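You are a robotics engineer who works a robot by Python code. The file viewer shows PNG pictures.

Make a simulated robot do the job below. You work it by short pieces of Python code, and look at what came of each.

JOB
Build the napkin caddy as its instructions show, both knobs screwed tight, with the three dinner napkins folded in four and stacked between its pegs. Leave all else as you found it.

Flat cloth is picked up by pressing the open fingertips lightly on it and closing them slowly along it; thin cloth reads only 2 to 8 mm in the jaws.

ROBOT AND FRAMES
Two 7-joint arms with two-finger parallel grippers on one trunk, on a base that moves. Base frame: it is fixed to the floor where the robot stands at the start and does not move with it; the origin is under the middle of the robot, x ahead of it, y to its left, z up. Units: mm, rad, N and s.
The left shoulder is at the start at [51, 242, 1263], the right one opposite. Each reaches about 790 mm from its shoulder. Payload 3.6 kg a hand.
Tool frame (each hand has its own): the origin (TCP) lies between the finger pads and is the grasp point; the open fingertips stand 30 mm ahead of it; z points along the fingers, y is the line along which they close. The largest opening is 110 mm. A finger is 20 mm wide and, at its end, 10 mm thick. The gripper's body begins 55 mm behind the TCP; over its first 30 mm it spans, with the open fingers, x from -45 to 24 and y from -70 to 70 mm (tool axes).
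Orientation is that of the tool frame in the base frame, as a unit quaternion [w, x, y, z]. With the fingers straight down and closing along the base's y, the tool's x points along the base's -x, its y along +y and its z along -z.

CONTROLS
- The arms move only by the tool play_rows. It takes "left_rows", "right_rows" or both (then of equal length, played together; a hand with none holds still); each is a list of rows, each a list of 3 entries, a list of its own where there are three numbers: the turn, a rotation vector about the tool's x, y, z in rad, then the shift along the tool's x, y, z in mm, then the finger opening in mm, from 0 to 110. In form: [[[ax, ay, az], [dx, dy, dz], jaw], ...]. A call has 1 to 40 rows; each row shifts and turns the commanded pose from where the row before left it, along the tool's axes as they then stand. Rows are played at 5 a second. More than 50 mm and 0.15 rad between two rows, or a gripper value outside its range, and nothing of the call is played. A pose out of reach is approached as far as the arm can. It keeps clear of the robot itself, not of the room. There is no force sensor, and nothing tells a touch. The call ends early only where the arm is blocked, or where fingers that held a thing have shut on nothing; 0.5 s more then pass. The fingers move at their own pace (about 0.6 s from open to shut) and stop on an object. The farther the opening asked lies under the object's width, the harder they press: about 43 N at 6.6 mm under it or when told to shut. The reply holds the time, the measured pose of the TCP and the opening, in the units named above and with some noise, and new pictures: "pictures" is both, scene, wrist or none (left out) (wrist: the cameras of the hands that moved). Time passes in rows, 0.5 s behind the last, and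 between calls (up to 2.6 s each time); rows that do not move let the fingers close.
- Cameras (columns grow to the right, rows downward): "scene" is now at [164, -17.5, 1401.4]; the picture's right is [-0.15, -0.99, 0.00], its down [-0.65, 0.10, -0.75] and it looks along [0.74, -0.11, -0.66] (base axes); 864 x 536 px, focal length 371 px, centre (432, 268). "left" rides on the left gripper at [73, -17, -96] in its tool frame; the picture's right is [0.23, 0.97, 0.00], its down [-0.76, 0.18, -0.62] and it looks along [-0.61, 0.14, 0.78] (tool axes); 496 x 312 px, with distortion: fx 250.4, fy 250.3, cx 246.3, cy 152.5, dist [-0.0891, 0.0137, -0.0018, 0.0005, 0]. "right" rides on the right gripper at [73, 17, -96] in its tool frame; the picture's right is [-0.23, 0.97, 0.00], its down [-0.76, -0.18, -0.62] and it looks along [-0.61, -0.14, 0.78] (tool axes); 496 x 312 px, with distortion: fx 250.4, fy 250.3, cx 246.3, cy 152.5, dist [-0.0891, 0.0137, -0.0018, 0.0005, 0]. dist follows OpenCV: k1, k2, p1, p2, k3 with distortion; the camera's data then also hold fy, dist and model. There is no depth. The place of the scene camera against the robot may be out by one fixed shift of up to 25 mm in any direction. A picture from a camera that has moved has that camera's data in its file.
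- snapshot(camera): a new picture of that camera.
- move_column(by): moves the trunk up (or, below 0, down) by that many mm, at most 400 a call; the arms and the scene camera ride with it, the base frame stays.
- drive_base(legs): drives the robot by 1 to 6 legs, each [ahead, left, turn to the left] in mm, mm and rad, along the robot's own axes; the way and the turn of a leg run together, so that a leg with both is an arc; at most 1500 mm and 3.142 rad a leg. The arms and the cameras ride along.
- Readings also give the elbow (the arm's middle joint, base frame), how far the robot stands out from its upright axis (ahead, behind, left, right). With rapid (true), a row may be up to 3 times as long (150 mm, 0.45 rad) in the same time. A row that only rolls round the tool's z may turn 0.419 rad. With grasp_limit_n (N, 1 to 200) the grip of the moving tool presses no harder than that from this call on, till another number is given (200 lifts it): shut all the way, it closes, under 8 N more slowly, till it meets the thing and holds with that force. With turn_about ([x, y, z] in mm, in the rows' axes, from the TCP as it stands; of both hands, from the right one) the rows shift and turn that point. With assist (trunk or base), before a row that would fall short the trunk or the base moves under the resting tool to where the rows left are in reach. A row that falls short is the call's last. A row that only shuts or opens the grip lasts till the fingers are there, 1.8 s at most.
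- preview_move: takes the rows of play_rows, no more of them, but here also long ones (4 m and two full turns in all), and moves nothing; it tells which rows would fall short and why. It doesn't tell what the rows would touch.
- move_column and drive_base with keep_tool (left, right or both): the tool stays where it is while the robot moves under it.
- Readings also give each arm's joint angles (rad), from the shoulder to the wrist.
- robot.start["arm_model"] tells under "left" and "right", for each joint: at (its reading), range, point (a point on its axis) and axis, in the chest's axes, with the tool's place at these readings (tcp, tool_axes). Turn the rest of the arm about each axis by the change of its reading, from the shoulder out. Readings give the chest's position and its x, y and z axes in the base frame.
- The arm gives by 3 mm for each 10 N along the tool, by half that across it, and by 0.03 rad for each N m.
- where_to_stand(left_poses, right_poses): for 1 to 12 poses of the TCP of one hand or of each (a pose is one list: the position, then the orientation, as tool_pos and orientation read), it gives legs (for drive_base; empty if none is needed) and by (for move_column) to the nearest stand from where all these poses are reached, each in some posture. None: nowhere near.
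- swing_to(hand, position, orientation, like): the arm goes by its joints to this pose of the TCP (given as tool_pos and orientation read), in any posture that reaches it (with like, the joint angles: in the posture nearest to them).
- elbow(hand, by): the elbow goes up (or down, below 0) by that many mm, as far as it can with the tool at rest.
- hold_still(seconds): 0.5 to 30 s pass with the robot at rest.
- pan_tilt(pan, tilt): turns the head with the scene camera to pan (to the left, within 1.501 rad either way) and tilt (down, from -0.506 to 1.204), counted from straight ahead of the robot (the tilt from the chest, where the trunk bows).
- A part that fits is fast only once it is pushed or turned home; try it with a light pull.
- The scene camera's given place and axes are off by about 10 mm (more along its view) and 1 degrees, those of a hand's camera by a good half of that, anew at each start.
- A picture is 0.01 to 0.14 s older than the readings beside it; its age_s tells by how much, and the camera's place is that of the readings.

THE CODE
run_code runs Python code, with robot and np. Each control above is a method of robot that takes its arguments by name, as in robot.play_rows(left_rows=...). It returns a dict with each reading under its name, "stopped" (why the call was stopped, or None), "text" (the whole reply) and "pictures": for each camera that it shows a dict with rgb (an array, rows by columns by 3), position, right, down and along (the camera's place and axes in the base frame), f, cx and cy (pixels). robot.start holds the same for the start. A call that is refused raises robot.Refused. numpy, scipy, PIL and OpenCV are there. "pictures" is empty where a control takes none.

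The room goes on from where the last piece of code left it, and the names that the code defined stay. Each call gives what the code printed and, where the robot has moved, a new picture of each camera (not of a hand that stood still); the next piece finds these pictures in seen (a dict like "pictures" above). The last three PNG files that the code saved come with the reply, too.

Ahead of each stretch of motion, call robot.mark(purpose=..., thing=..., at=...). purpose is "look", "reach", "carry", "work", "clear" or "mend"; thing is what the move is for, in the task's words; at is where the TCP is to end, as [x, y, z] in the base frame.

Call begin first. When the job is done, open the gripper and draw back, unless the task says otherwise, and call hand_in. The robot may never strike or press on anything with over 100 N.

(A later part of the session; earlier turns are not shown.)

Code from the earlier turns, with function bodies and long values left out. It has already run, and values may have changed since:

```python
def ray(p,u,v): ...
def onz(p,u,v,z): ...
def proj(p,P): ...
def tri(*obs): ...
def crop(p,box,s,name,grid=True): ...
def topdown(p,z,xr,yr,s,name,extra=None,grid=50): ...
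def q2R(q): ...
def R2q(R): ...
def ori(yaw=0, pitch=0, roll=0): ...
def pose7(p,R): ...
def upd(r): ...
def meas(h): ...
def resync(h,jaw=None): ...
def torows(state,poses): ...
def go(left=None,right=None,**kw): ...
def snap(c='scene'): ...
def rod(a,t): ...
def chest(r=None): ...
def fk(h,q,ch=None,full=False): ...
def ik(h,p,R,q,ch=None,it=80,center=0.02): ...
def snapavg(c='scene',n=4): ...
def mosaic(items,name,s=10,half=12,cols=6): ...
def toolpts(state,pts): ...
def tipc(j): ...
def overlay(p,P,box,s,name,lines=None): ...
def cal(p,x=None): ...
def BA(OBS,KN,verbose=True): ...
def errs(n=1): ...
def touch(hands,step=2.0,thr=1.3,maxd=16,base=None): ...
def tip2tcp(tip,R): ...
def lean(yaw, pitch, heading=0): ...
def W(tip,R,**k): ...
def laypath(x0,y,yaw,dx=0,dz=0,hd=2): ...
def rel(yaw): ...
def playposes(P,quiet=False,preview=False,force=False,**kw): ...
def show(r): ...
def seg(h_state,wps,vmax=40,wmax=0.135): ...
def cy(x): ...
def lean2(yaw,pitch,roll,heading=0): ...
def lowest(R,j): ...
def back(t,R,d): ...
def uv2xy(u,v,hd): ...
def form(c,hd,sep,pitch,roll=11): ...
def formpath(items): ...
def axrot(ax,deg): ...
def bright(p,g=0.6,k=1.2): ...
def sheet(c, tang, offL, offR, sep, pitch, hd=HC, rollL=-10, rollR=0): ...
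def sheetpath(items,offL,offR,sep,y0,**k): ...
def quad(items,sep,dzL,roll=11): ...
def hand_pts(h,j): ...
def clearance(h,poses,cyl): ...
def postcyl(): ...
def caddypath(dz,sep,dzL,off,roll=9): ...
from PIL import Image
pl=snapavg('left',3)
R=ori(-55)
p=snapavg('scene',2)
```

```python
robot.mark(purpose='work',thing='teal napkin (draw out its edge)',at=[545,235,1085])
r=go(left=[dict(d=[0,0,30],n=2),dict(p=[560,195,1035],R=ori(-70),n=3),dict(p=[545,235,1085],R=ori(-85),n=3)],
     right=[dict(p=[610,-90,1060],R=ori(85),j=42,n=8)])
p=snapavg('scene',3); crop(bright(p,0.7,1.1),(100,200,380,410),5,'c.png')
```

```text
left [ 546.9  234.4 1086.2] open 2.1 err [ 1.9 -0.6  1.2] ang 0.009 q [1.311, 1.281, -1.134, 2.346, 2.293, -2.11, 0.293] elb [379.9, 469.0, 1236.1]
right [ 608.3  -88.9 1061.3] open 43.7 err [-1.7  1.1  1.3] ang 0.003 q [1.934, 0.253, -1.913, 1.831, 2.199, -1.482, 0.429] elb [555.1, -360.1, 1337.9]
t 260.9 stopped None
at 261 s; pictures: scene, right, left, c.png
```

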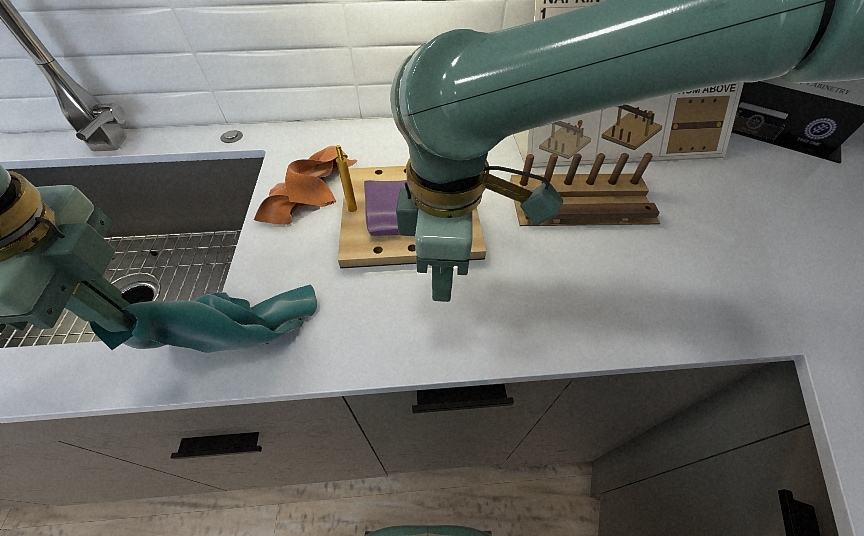

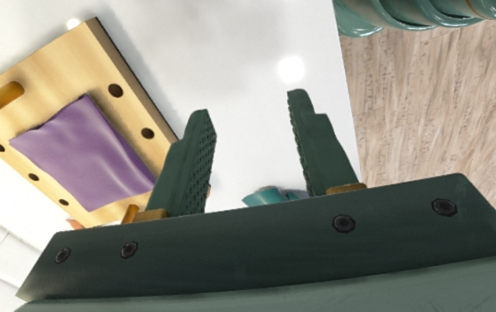

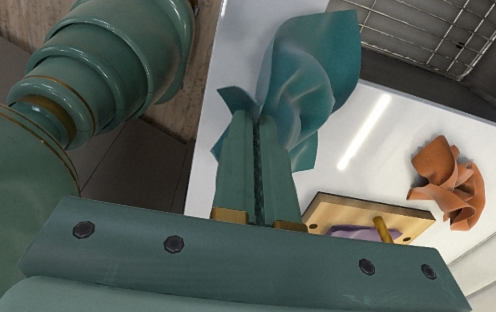

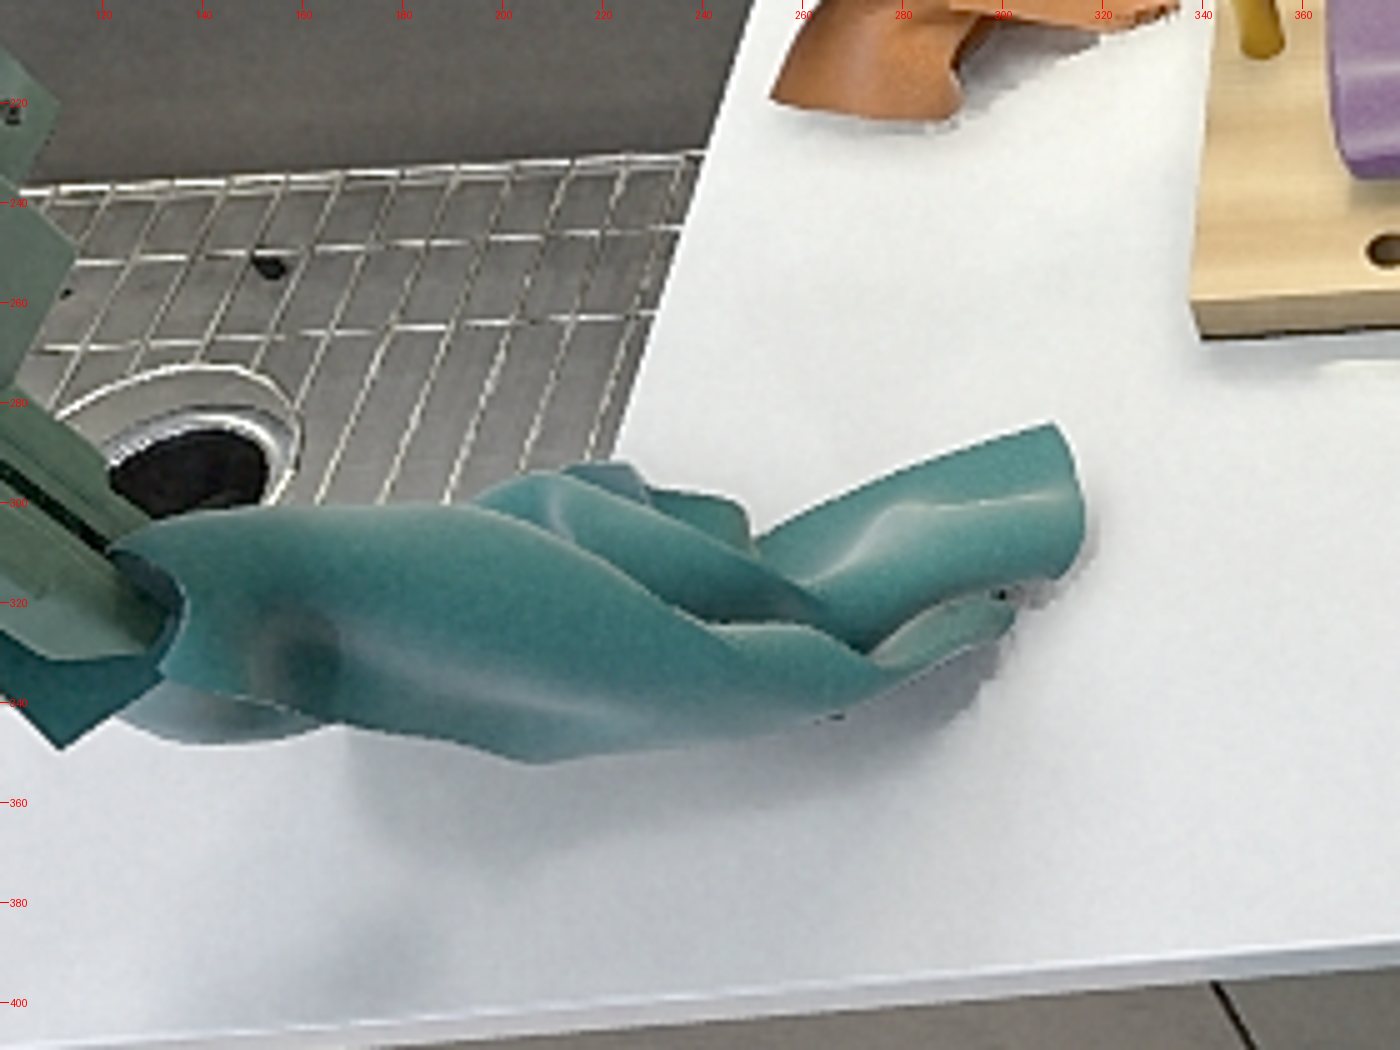

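```python
pl=snapavg('left',3); crop(bright(pl,0.6,1.1),(170,0,400,200),6,'l.png')
pr=snapavg('right',3); crop(bright(pr,0.6,1.1),(200,150,340,230),8,'r.png')
```

```text
at 261 s; pictures: l.png, r.png
```

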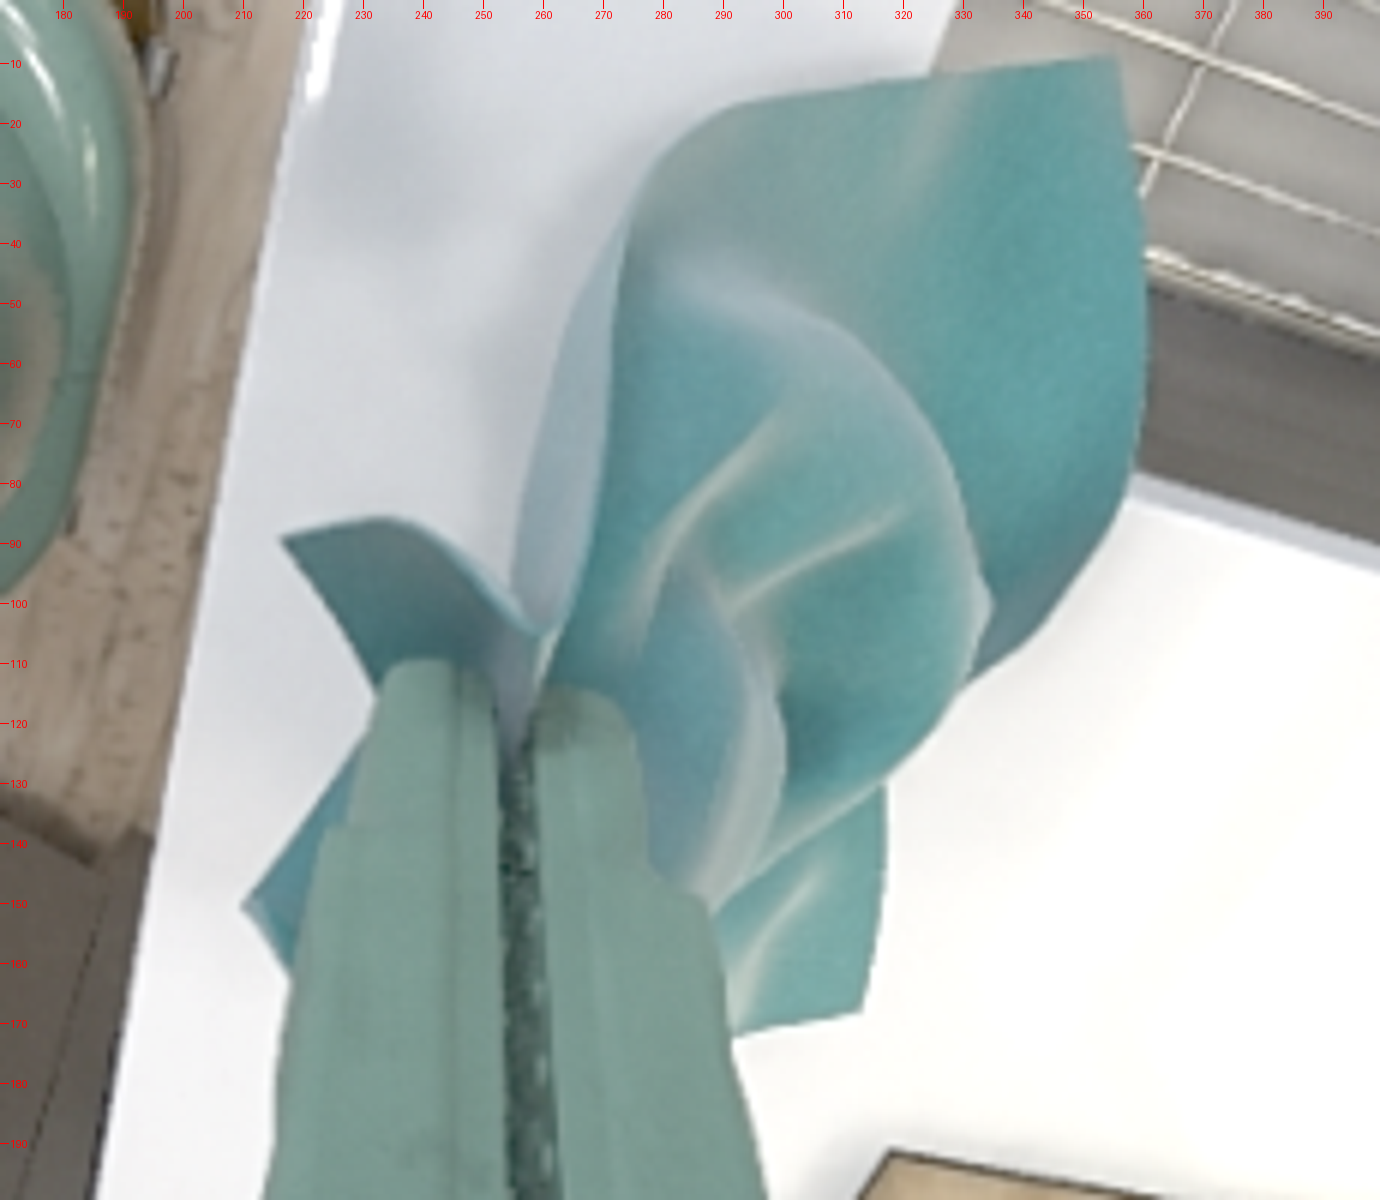

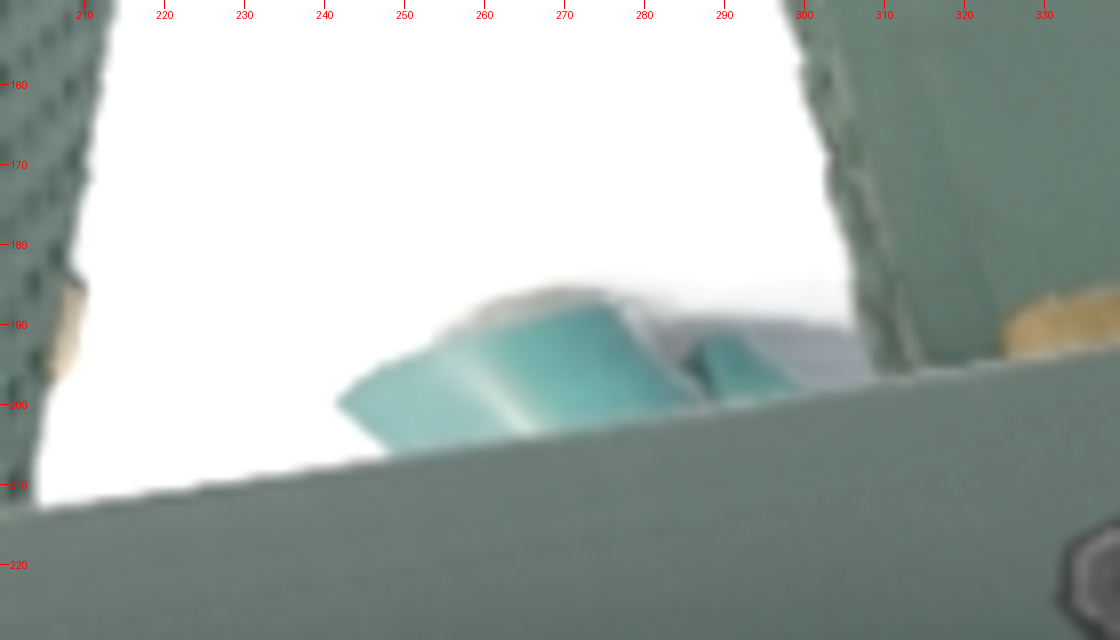

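```python
print(tri((cal(p),207,351.5),(cal(pl),210,150.5)), tri((cal(p),310,284.5),(cal(pl),313,168),(cal(pr),241.5,200)))
robot.mark(purpose='work',thing='teal napkin (hang it by its corner)',at=[590,100,1285])
L=[dict(p=[570,180,1190],R=ori(-88),n=4),dict(p=[590,110,1285],R=ori(-90),n=5)]
Rr=[W([600,-70,1040],lean2(88,0,30,0),n=4),W([590,-50,1040],lean2(90,0,75,0),j=40,n=6)]
go(left=L,right=Rr,preview=True)
```

```text
(array([ 532.6,  167.8, 1006.1]), [2.4, 2.4]) (array([684.4, 108.3, 915. ]), [2.5, 1.3, 1.9])
every row is in reach
at 261 s; pictures: scene
```

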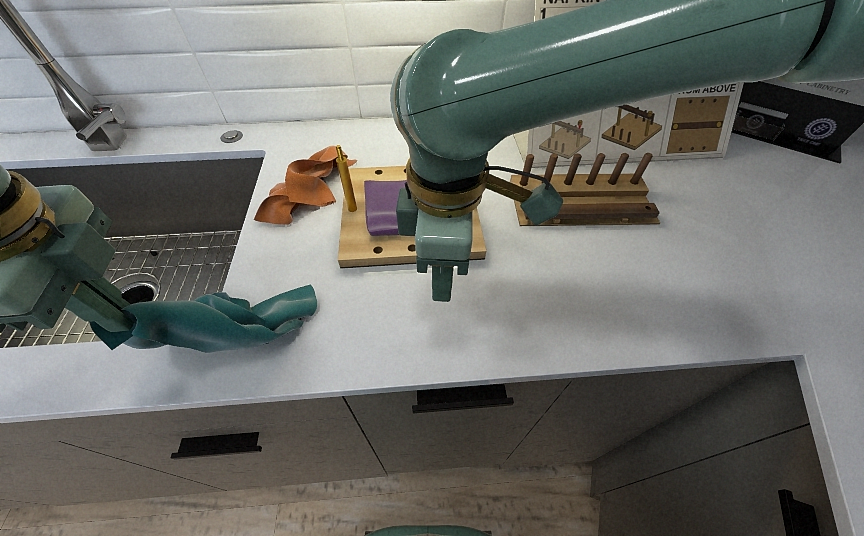

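```python
r=go(left=L,right=Rr)
p=snapavg('scene',3); crop(bright(p,0.7,1.1),(100,60,460,410),3.5,'c.png')
pr=snapavg('right',3); crop(bright(pr,0.6,1.1),(0,0,496,312),3,'r.png')
```

```text
left [ 591.2  109.5 1284.5] open 2.1 err [ 1.2 -0.5 -0.5] ang 0.013 q [2.525, 0.702, -1.937, 1.913, 2.862, -1.929, 0.157] elb [439.8, 357.0, 1450.8]
right [ 589.8  -78.8 1048.8] open 40.7 err [-0.2  0.2  1. ] ang 0.007 q [0.969, 0.798, -1.285, 2.002, 2.234, -0.59, -0.949] elb [442.1, -511.1, 1117.0]
t 264.6 stopped None
at 267 s; pictures: scene, right, left, c.png, r.png
```

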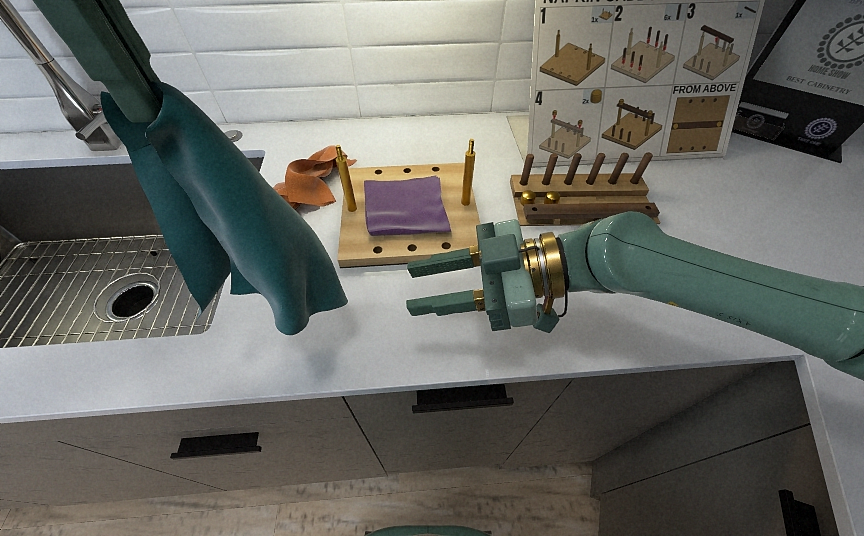

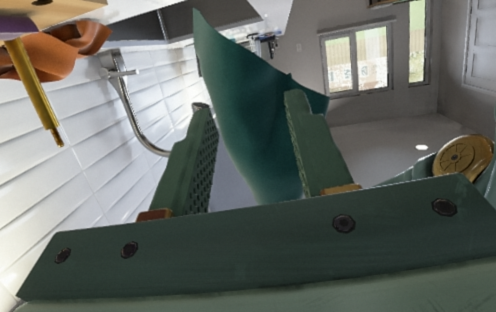

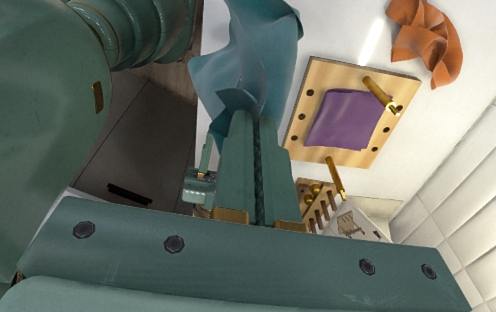

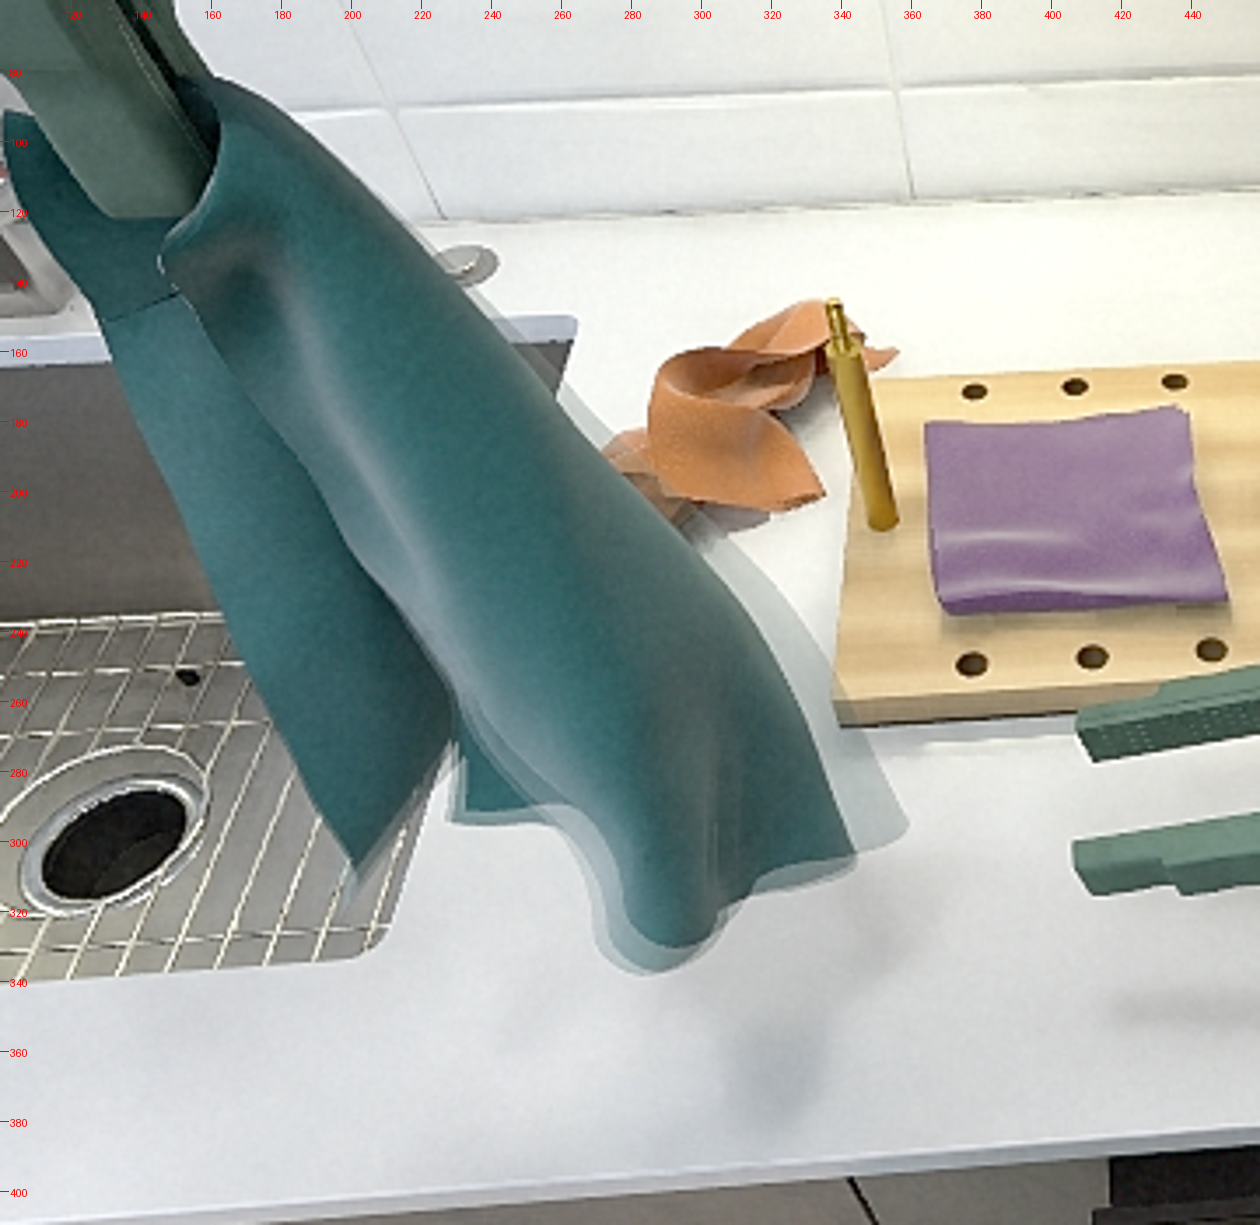

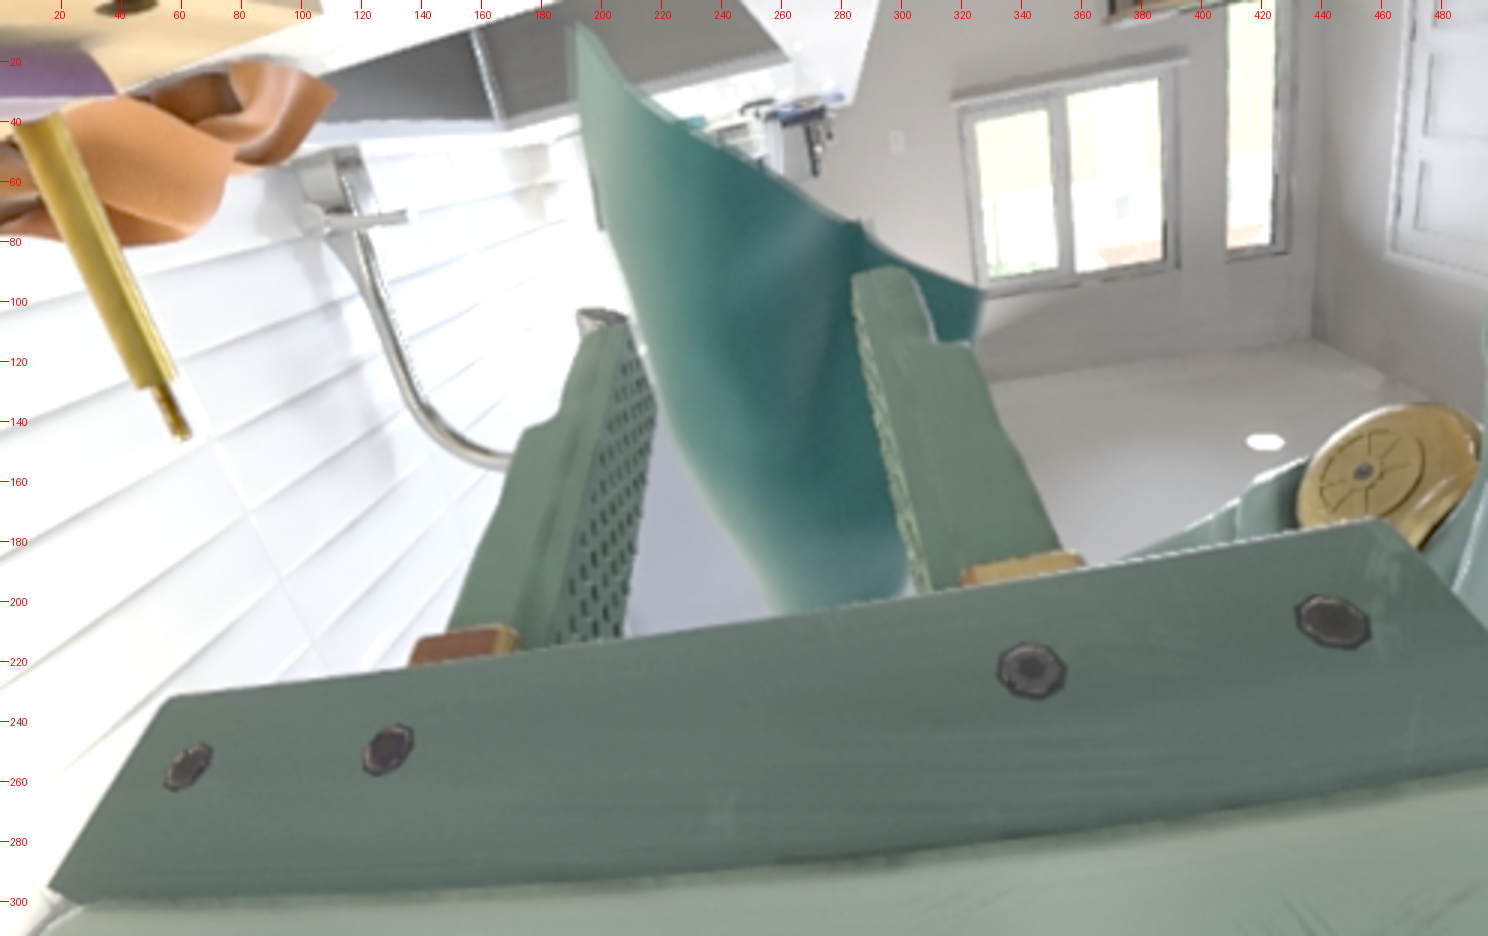

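```python
r=upd(robot.hold_still(seconds=2.0))
p=snapavg('scene',1); crop(bright(p,0.6,1.1),(90,70,380,350),4,'c.png')
pr=snapavg('right',1); crop(bright(pr,0.5,1.1),(150,0,360,210),5,'r.png')
pl=snapavg('left',1); crop(bright(pl,0.6,1.1),(160,0,330,170),6,'l.png')
```

```text
at 270 s; pictures: scene, c.png, r.png, l.png
```

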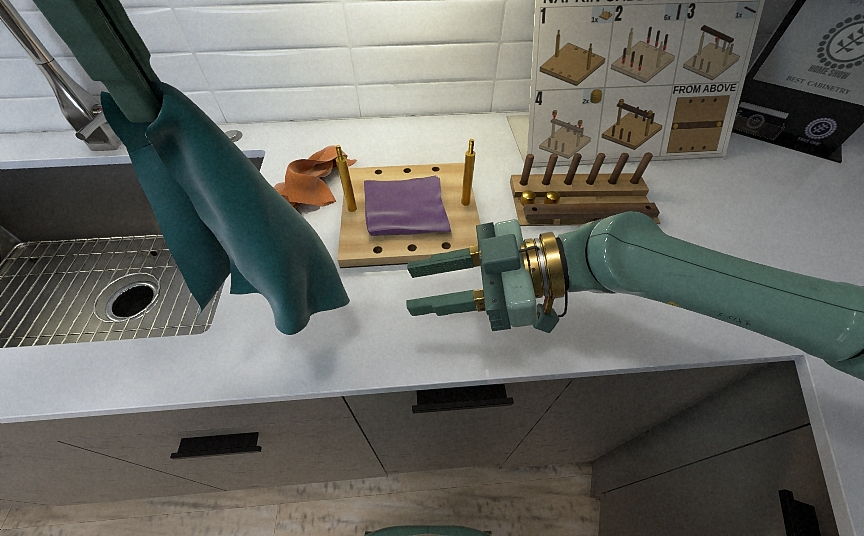

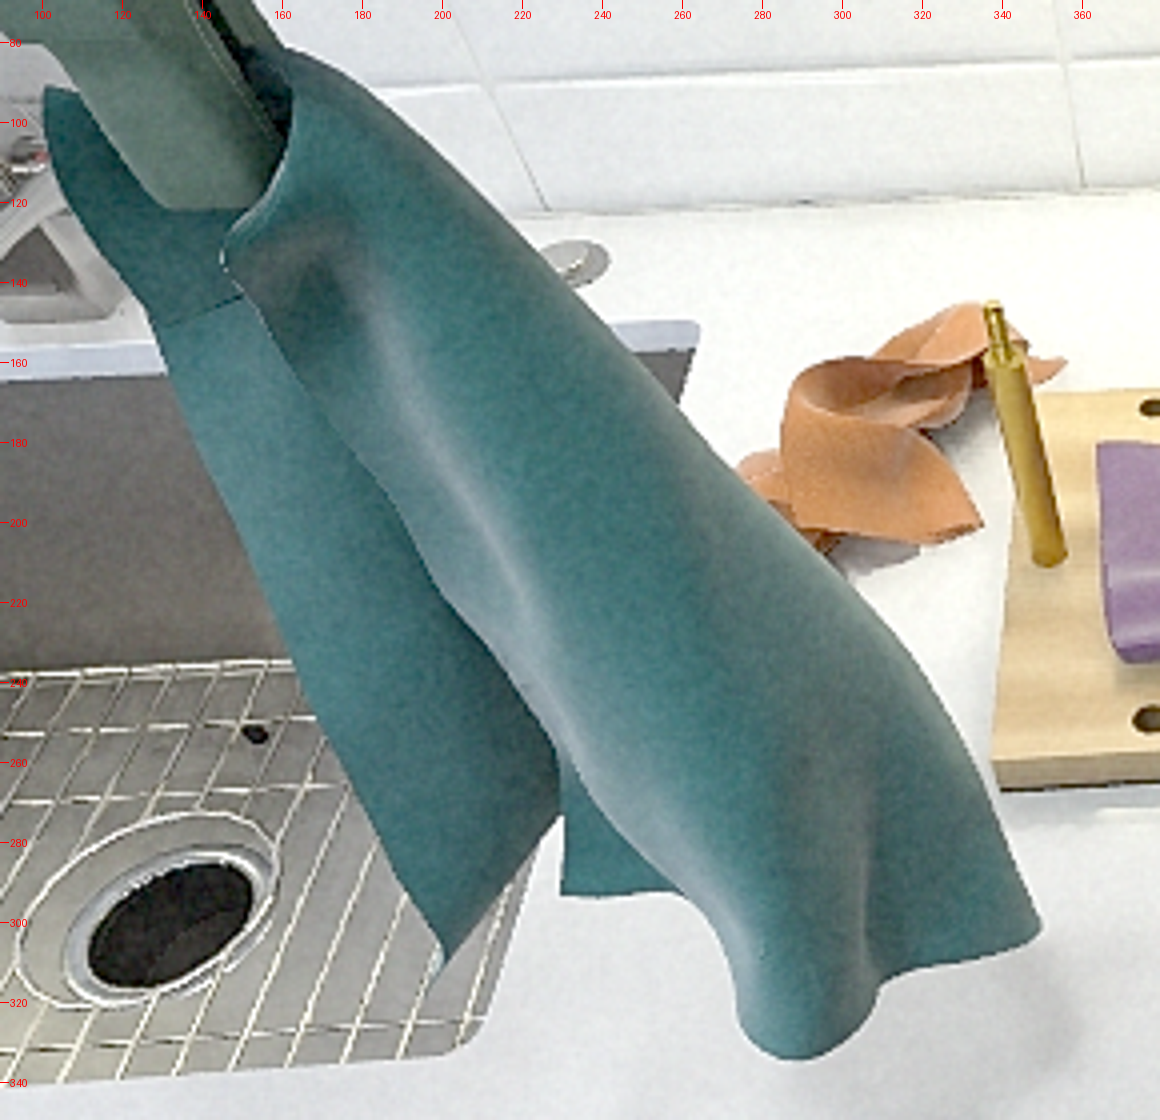

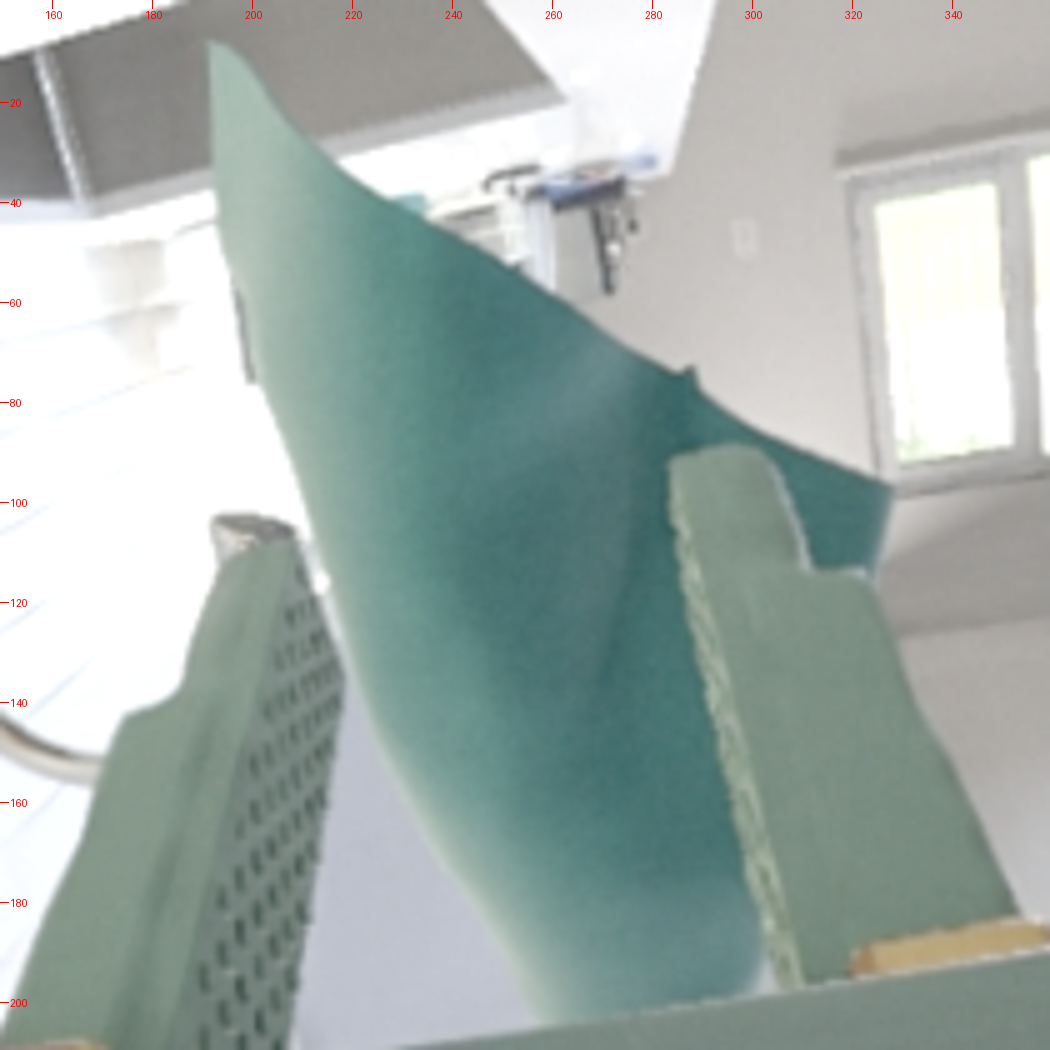

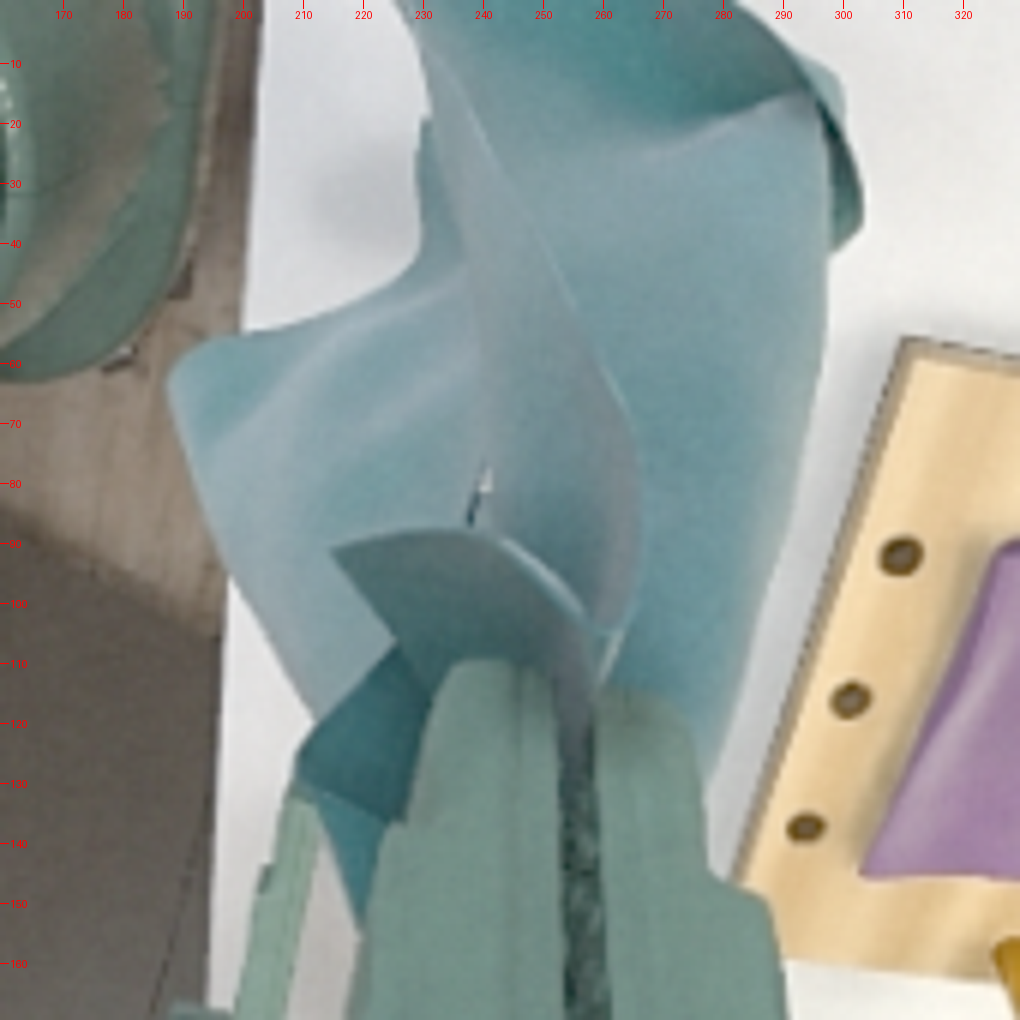

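```python
P,PR,PL=cal(p),cal(pr),cal(pl)
print('T2',tri((P,230,293),(PL,230,19)))
print('T4',tri((P,201,309),(PR,288,73)))
print('T3',tri((P,350,302),(PR,191,8)))
print('bulge',tri((P,288,334),(PR,328,97),(PL,189,60)))
print(meas('left')[0])
for z in (960,1000,1040): print(z,onz(P,230,293,z),proj(PL,onz(P,230,293,z)),proj(PR,onz(P,230,293,z)))
```

```text
T2 (array([ 566.7,  126.8, 1068.9]), [2.4, 2.4])
T4 (array([ 554.7,  157.8, 1052.4]), [5.1, 5.1])
T3 (array([622.6,  28.4, 967.5]), [2.3, 2.3])
bulge (array([ 523.2,   63.8, 1064.9]), [4.7, 3.8, 5.9])
[ 591.1  109.5 1284.4]
960 [642.61 194.99 960.  ] [298.19 -31.94] [209.15  19.87]
1000 [ 615.47  169.45 1000.  ] [277.22 -14.78] [232.51  44.95]
1040 [ 588.32  143.91 1040.  ] [252.85   5.47] [258.12  72.77]
at 270 s; pictures: none, as the robot has not moved
```

```python
robot.mark(purpose='work',thing='teal napkin (turn its next corner to the other hand)',at=[590,100,1285])
L=[dict(R=ori(-105),n=1,wl=0.41),dict(R=ori(-165),n=3,wl=0.41),dict(R=ori(-225),n=3,wl=0.41),dict(R=ori(-240),n=2,wl=0.41)]
r=go(left=L)
r=upd(robot.hold_still(seconds=2.0))
p=snapavg('scene',1); crop(bright(p,0.6,1.1),(90,70,440,350),3.5,'c.png')
pr=snapavg('right',1); crop(bright(pr,0.5,1.1),(130,0,380,210),4.5,'r.png')
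pl=snapavg('left',1); crop(bright(pl,0.6,1.1),(140,0,350,170),5,'l.png')
```

```text
Traceback (most recent call last):
  File "code98", line 3, in <module>
    r=go(left=L)
  File "code5", line 58, in go
    return playposes(P,**kw)
  File "code21", line 12, in playposes
    if 'every row is in reach' not in pv['text']: raise RuntimeError('not played: '+pv['text'])
                                                  ^^^^^^^^^^^^^^^^^^^^^^^^^^^^^^^^^^^^^^^^^^^^^
RuntimeError: not played: left hand would fall short: row 1, 2, 3, 4, 5, 6, 7, 8 (row 1: joint 5 at its end (1 is at the shoulder); short by 2.0 mm and 0.279 rad; another posture of the arm reaches the last pose; with assist the robot looks for a place from which the rows are in reach)
at 270 s; pictures: scene
```

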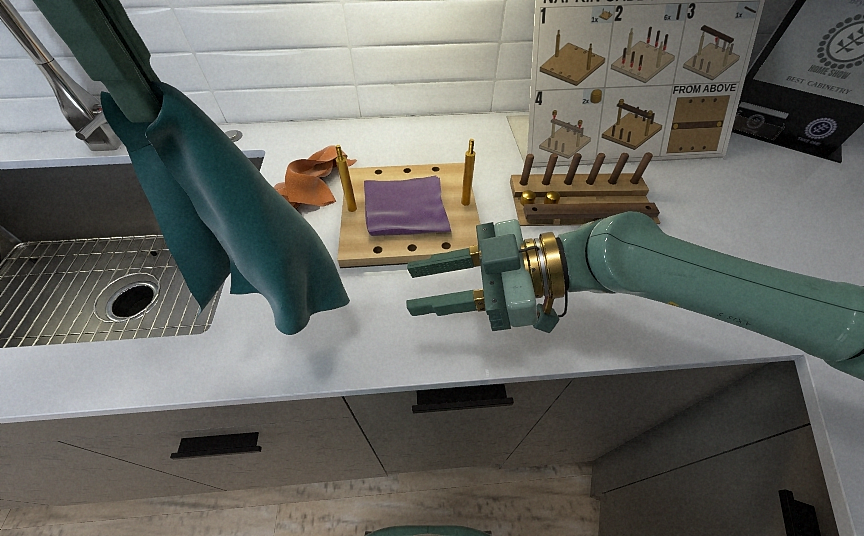

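```python
print([ (j['range']) for j in robot.start['arm_model']['left']['joints']] if 'joints' in robot.start['arm_model']['left'] else robot.start['arm_model']['left'])
def spin(tip1,pitch,roll,y0=-90,y1=-240,tip0=(590,110,1255),n=9,first=3):
    out=[]
    for i in range(1,n+1):
        t=i/n; s=min(1,i/first)
        out.append(W(np.array(tip0)+(np.array(tip1)-tip0)*s,lean2(y0+(y1-y0)*t,pitch*s,roll*s,0),n=1))
    return out
for tip1,pt,rl in [((590,110,1255),0,0),((600,100,1250),10,0),((590,100,1250),0,-10),((590,90,1250),10,-10),((620,100,1250),0,0)]:
    print(tip1,pt,rl); go(left=spin(tip1,pt,rl),preview=True)
```

```text
{'at': [1.36677, 0.66916, -1.20323, 1.63747, 2.13175, -2.20453, 1.67744], 'range': [[-1.15192, 2.96706], [-0.40143, 2.56563], [-2.56563, 2.56563], [0.03491, 2.51327], [-2.86234, 2.86234], [-2.86234, 2.86234], [-3.00197, 3.00197]], 'point': [[19.4, 173.7, 0.2], [19.4, 241.7, 0.2], [91.2, 299.8, -14.6], [277.7, 413.9, -42.4], [355.4, 359.4, -24.0], [470.3, 208.3, 24.0], [475.1, 208.4, -30.8]], 'axis': [[0.0, -1.0, 0.0], [0.2022, 0.0, 0.9793], [-0.7681, -0.6203, 0.1586], [0.0296, -0.2818, -0.959], [-0.587, 0.7716, -0.2449], [-0.9004, 0.0977, 0.4239], [-0.0866, -0.0009, 0.9962]], 'slides': [False, False, False, False, False, False, False], 'tcp': [486.8, 208.5, -165.3], 'tool_axes': [[-0.9962, 0.0071, -0.0866], [0.0069, 1.0, 0.0015], [0.0866, 0.0009, -0.9962]]}
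(590, 110, 1255) 0 0
left hand would fall short: row 1 (row 1: joint 5 at its end (1 is at the shoulder); short by 2.0 mm and 0.14 rad; another posture of the arm reaches the last pose; with assist the robot looks for a place from which the rows are in reach)
(600, 100, 1250) 10 0
every row is in reach
(590, 100, 1250) 0 -10
left hand would fall short: row 1 (row 1: joint 5 at its end (1 is at the shoulder); short by 2.0 mm and 0.105 rad; another posture of the arm reaches the last pose; with assist the robot looks for a place from which the rows are in reach)
(590, 90, 1250) 10 -10
every row is in reach
(620, 100, 1250) 0 0
left hand would fall short: row 1 (row 1: joint 5 at its end (1 is at the shoulder); short by 5.0 mm and 0.14 rad; another posture of the arm reaches the last pose; with assist the robot looks for a place from which the rows are in reach)
at 270 s; pictures: scene
```

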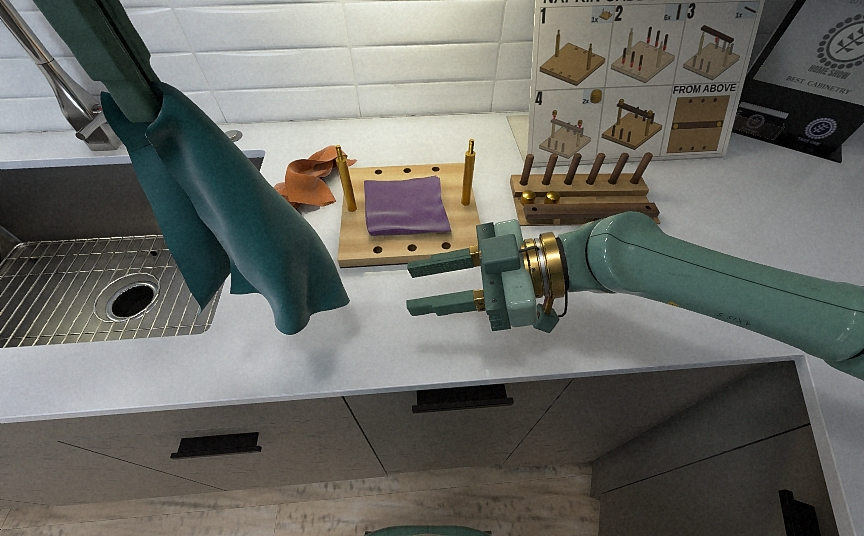

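```python
robot.mark(purpose='work',thing='teal napkin (turn its next corner to the other hand)',at=[595,103,1280])
r=go(left=spin((600,100,1250),10,-5))
r=upd(robot.hold_still(seconds=1.5))
p=snapavg('scene',1); crop(bright(p,0.6,1.1),(90,70,440,350),3.5,'c.png')
pr=snapavg('right',1); crop(bright(pr,0.5,1.1),(130,0,380,210),4.5,'r.png')
pl=snapavg('left',1); crop(bright(pl,0.6,1.1),(140,0,350,170),5,'l.png')
```

```text
left [ 595.3  101.5 1281. ] open 2.1 err [ 0.5 -1.1  1.6] ang 0.000 q [1.972, 0.766, -1.22, 2.028, 2.752, -2.33, -1.976] elb [496.2, 372.0, 1347.0]
right [ 589.2  -78.6 1049.4] open 40.7 err [-0.8  0.4  1.6] ang 0.005 q [0.97, 0.798, -1.286, 2.005, 2.234, -0.59, -0.946] elb [442.2, -511.0, 1118.1]
t 274.6 stopped None
at 278 s; pictures: scene, left, c.png, r.png, l.png
```

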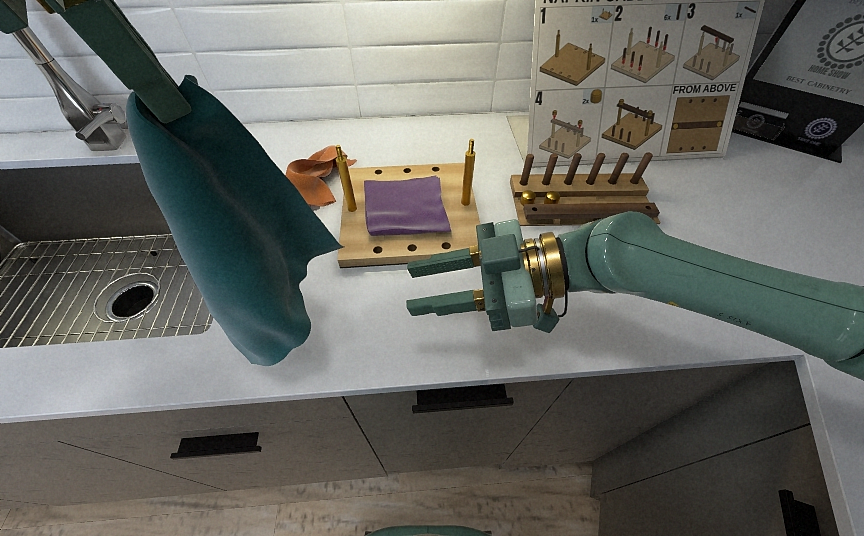

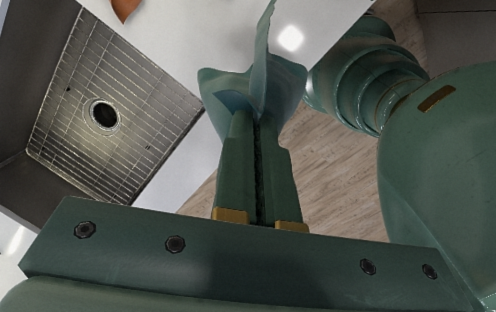

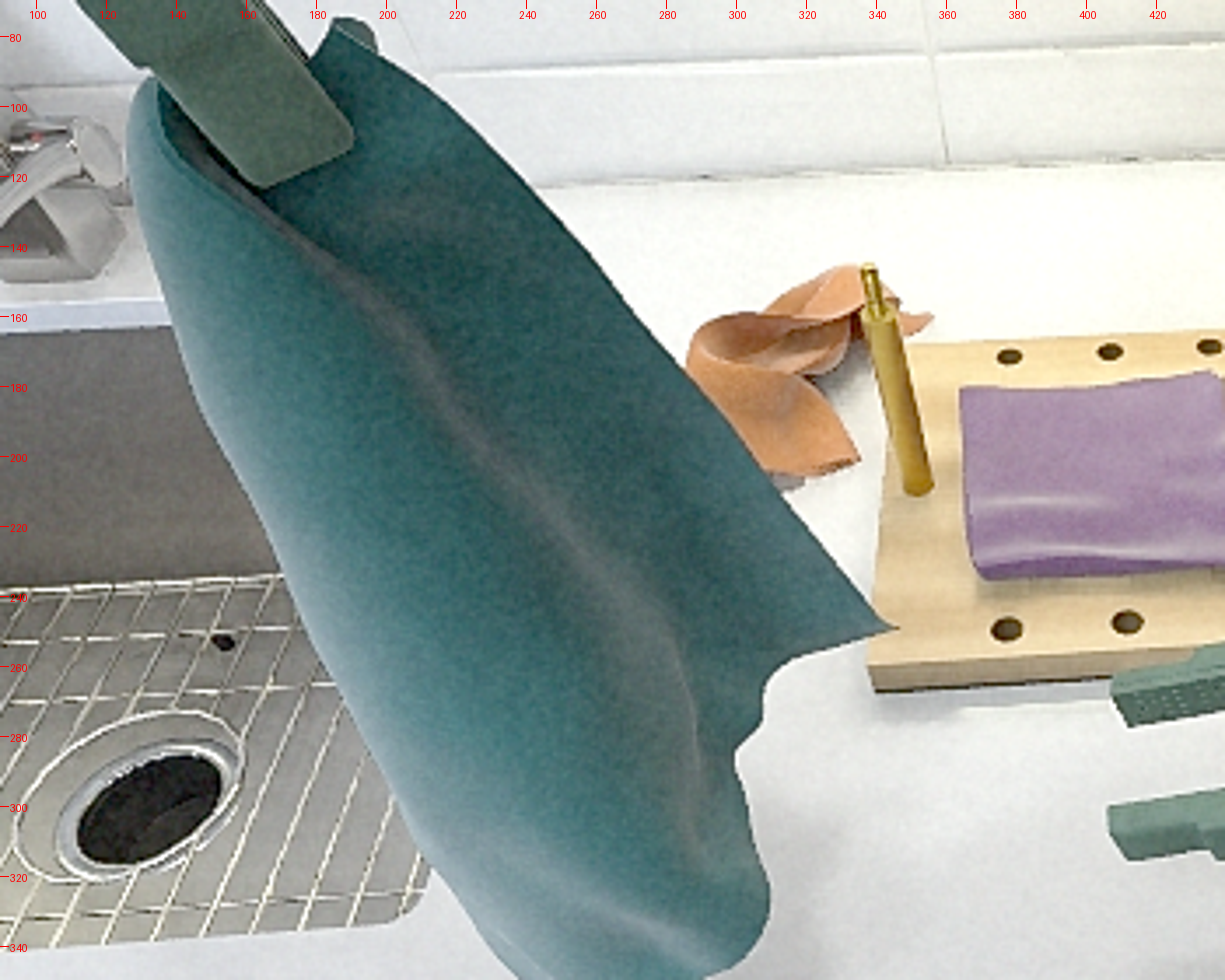

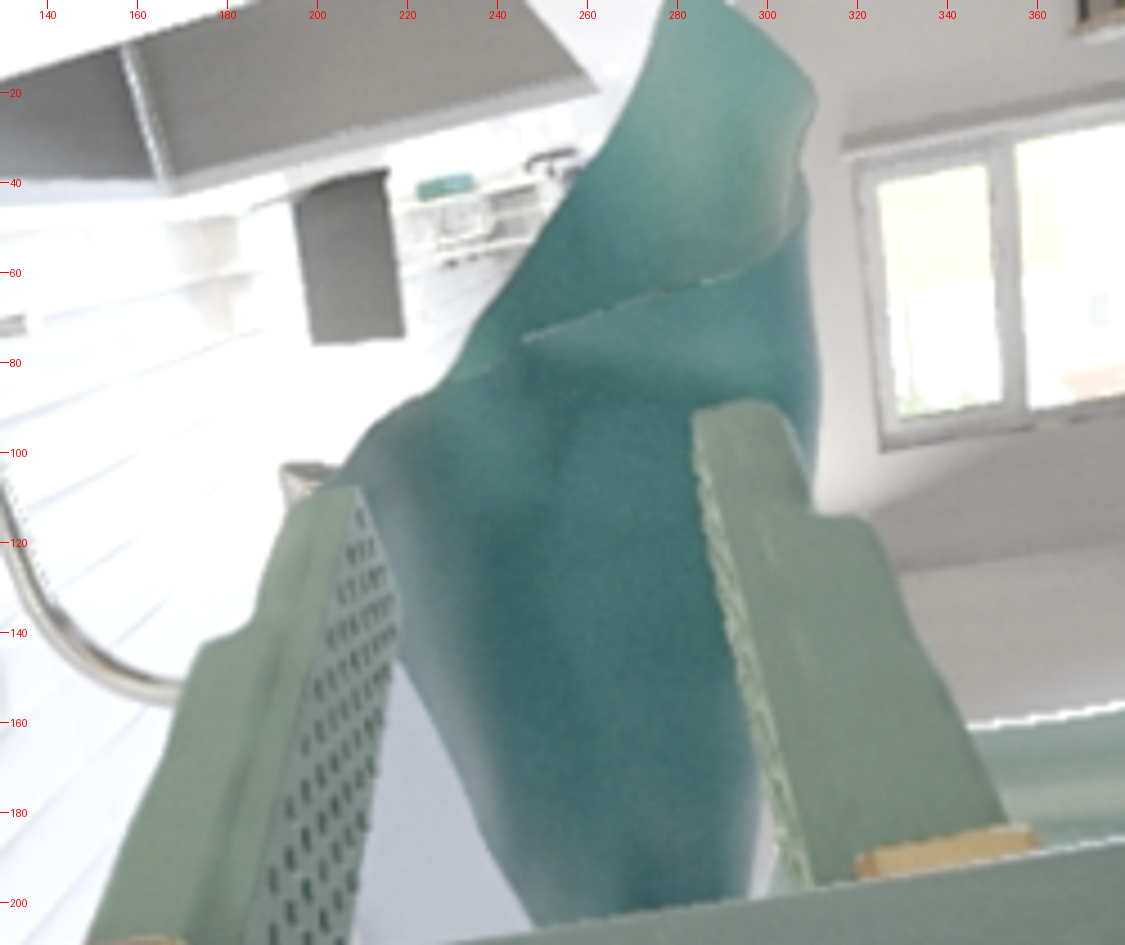

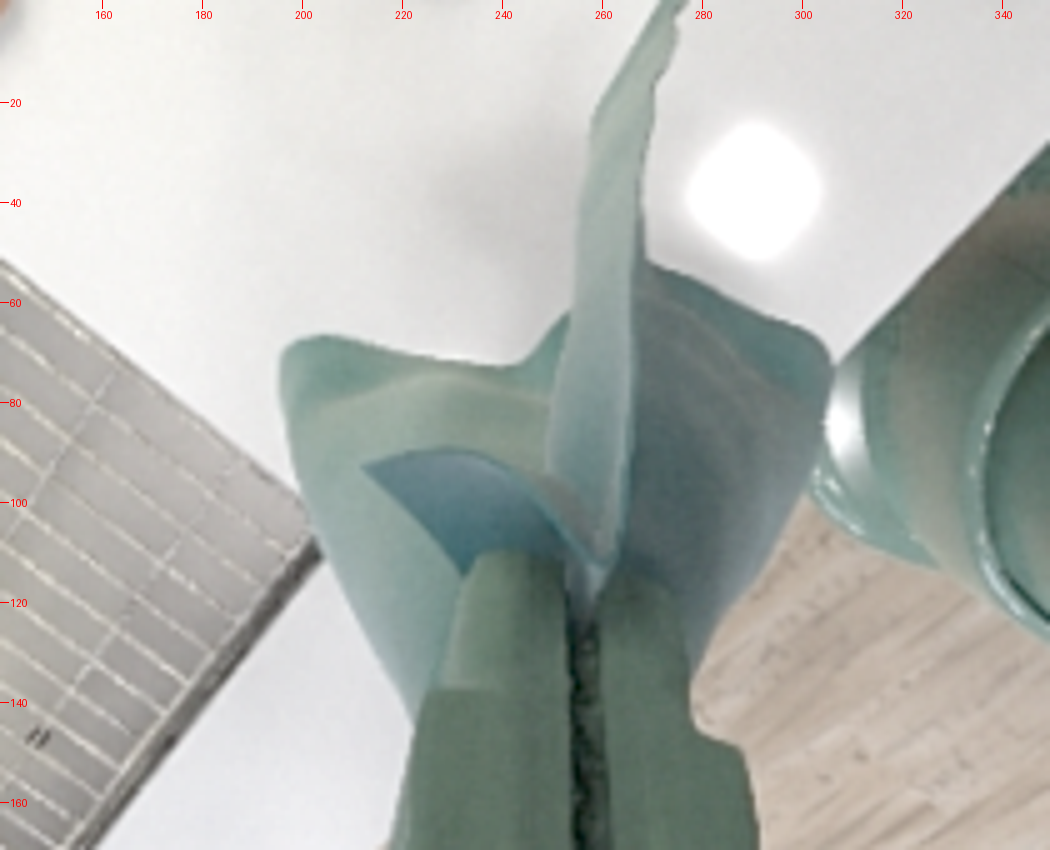

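```python
def enh(p,box,s,name,lo=2,hi=98):
    q=dict(p); a=p['rgb'].astype(float); sub=a[box[1]:box[3],box[0]:box[2]]
    g=sub.mean(2); m=g<np.percentile(g,hi); l,h=np.percentile(g,lo),np.percentile(g,hi)
    q['rgb']=np.clip((a-l)/(h-l)*230+15,0,255).astype(np.uint8); crop(q,box,s,name)
pr=snapavg('right',4); enh(pr,(200,20,320,150),9,'r.png',1,62)
p=snapavg('scene',3); pl=snapavg('left',3)
P,PR,PL=cal(p),cal(pr),cal(pl)
print('T4',tri((P,345.5,249),(PR,246,75)), proj(PL,tri((P,345.5,249),(PR,246,75))[0]))
enh(p,(260,200,360,320),9,'c.png',1,55)
```

```text
T4 (array([ 613.1,   22.1, 1043.5]), [25.4, 25.4]) [297.23  12.33]
at 278 s; pictures: r.png, c.png
```

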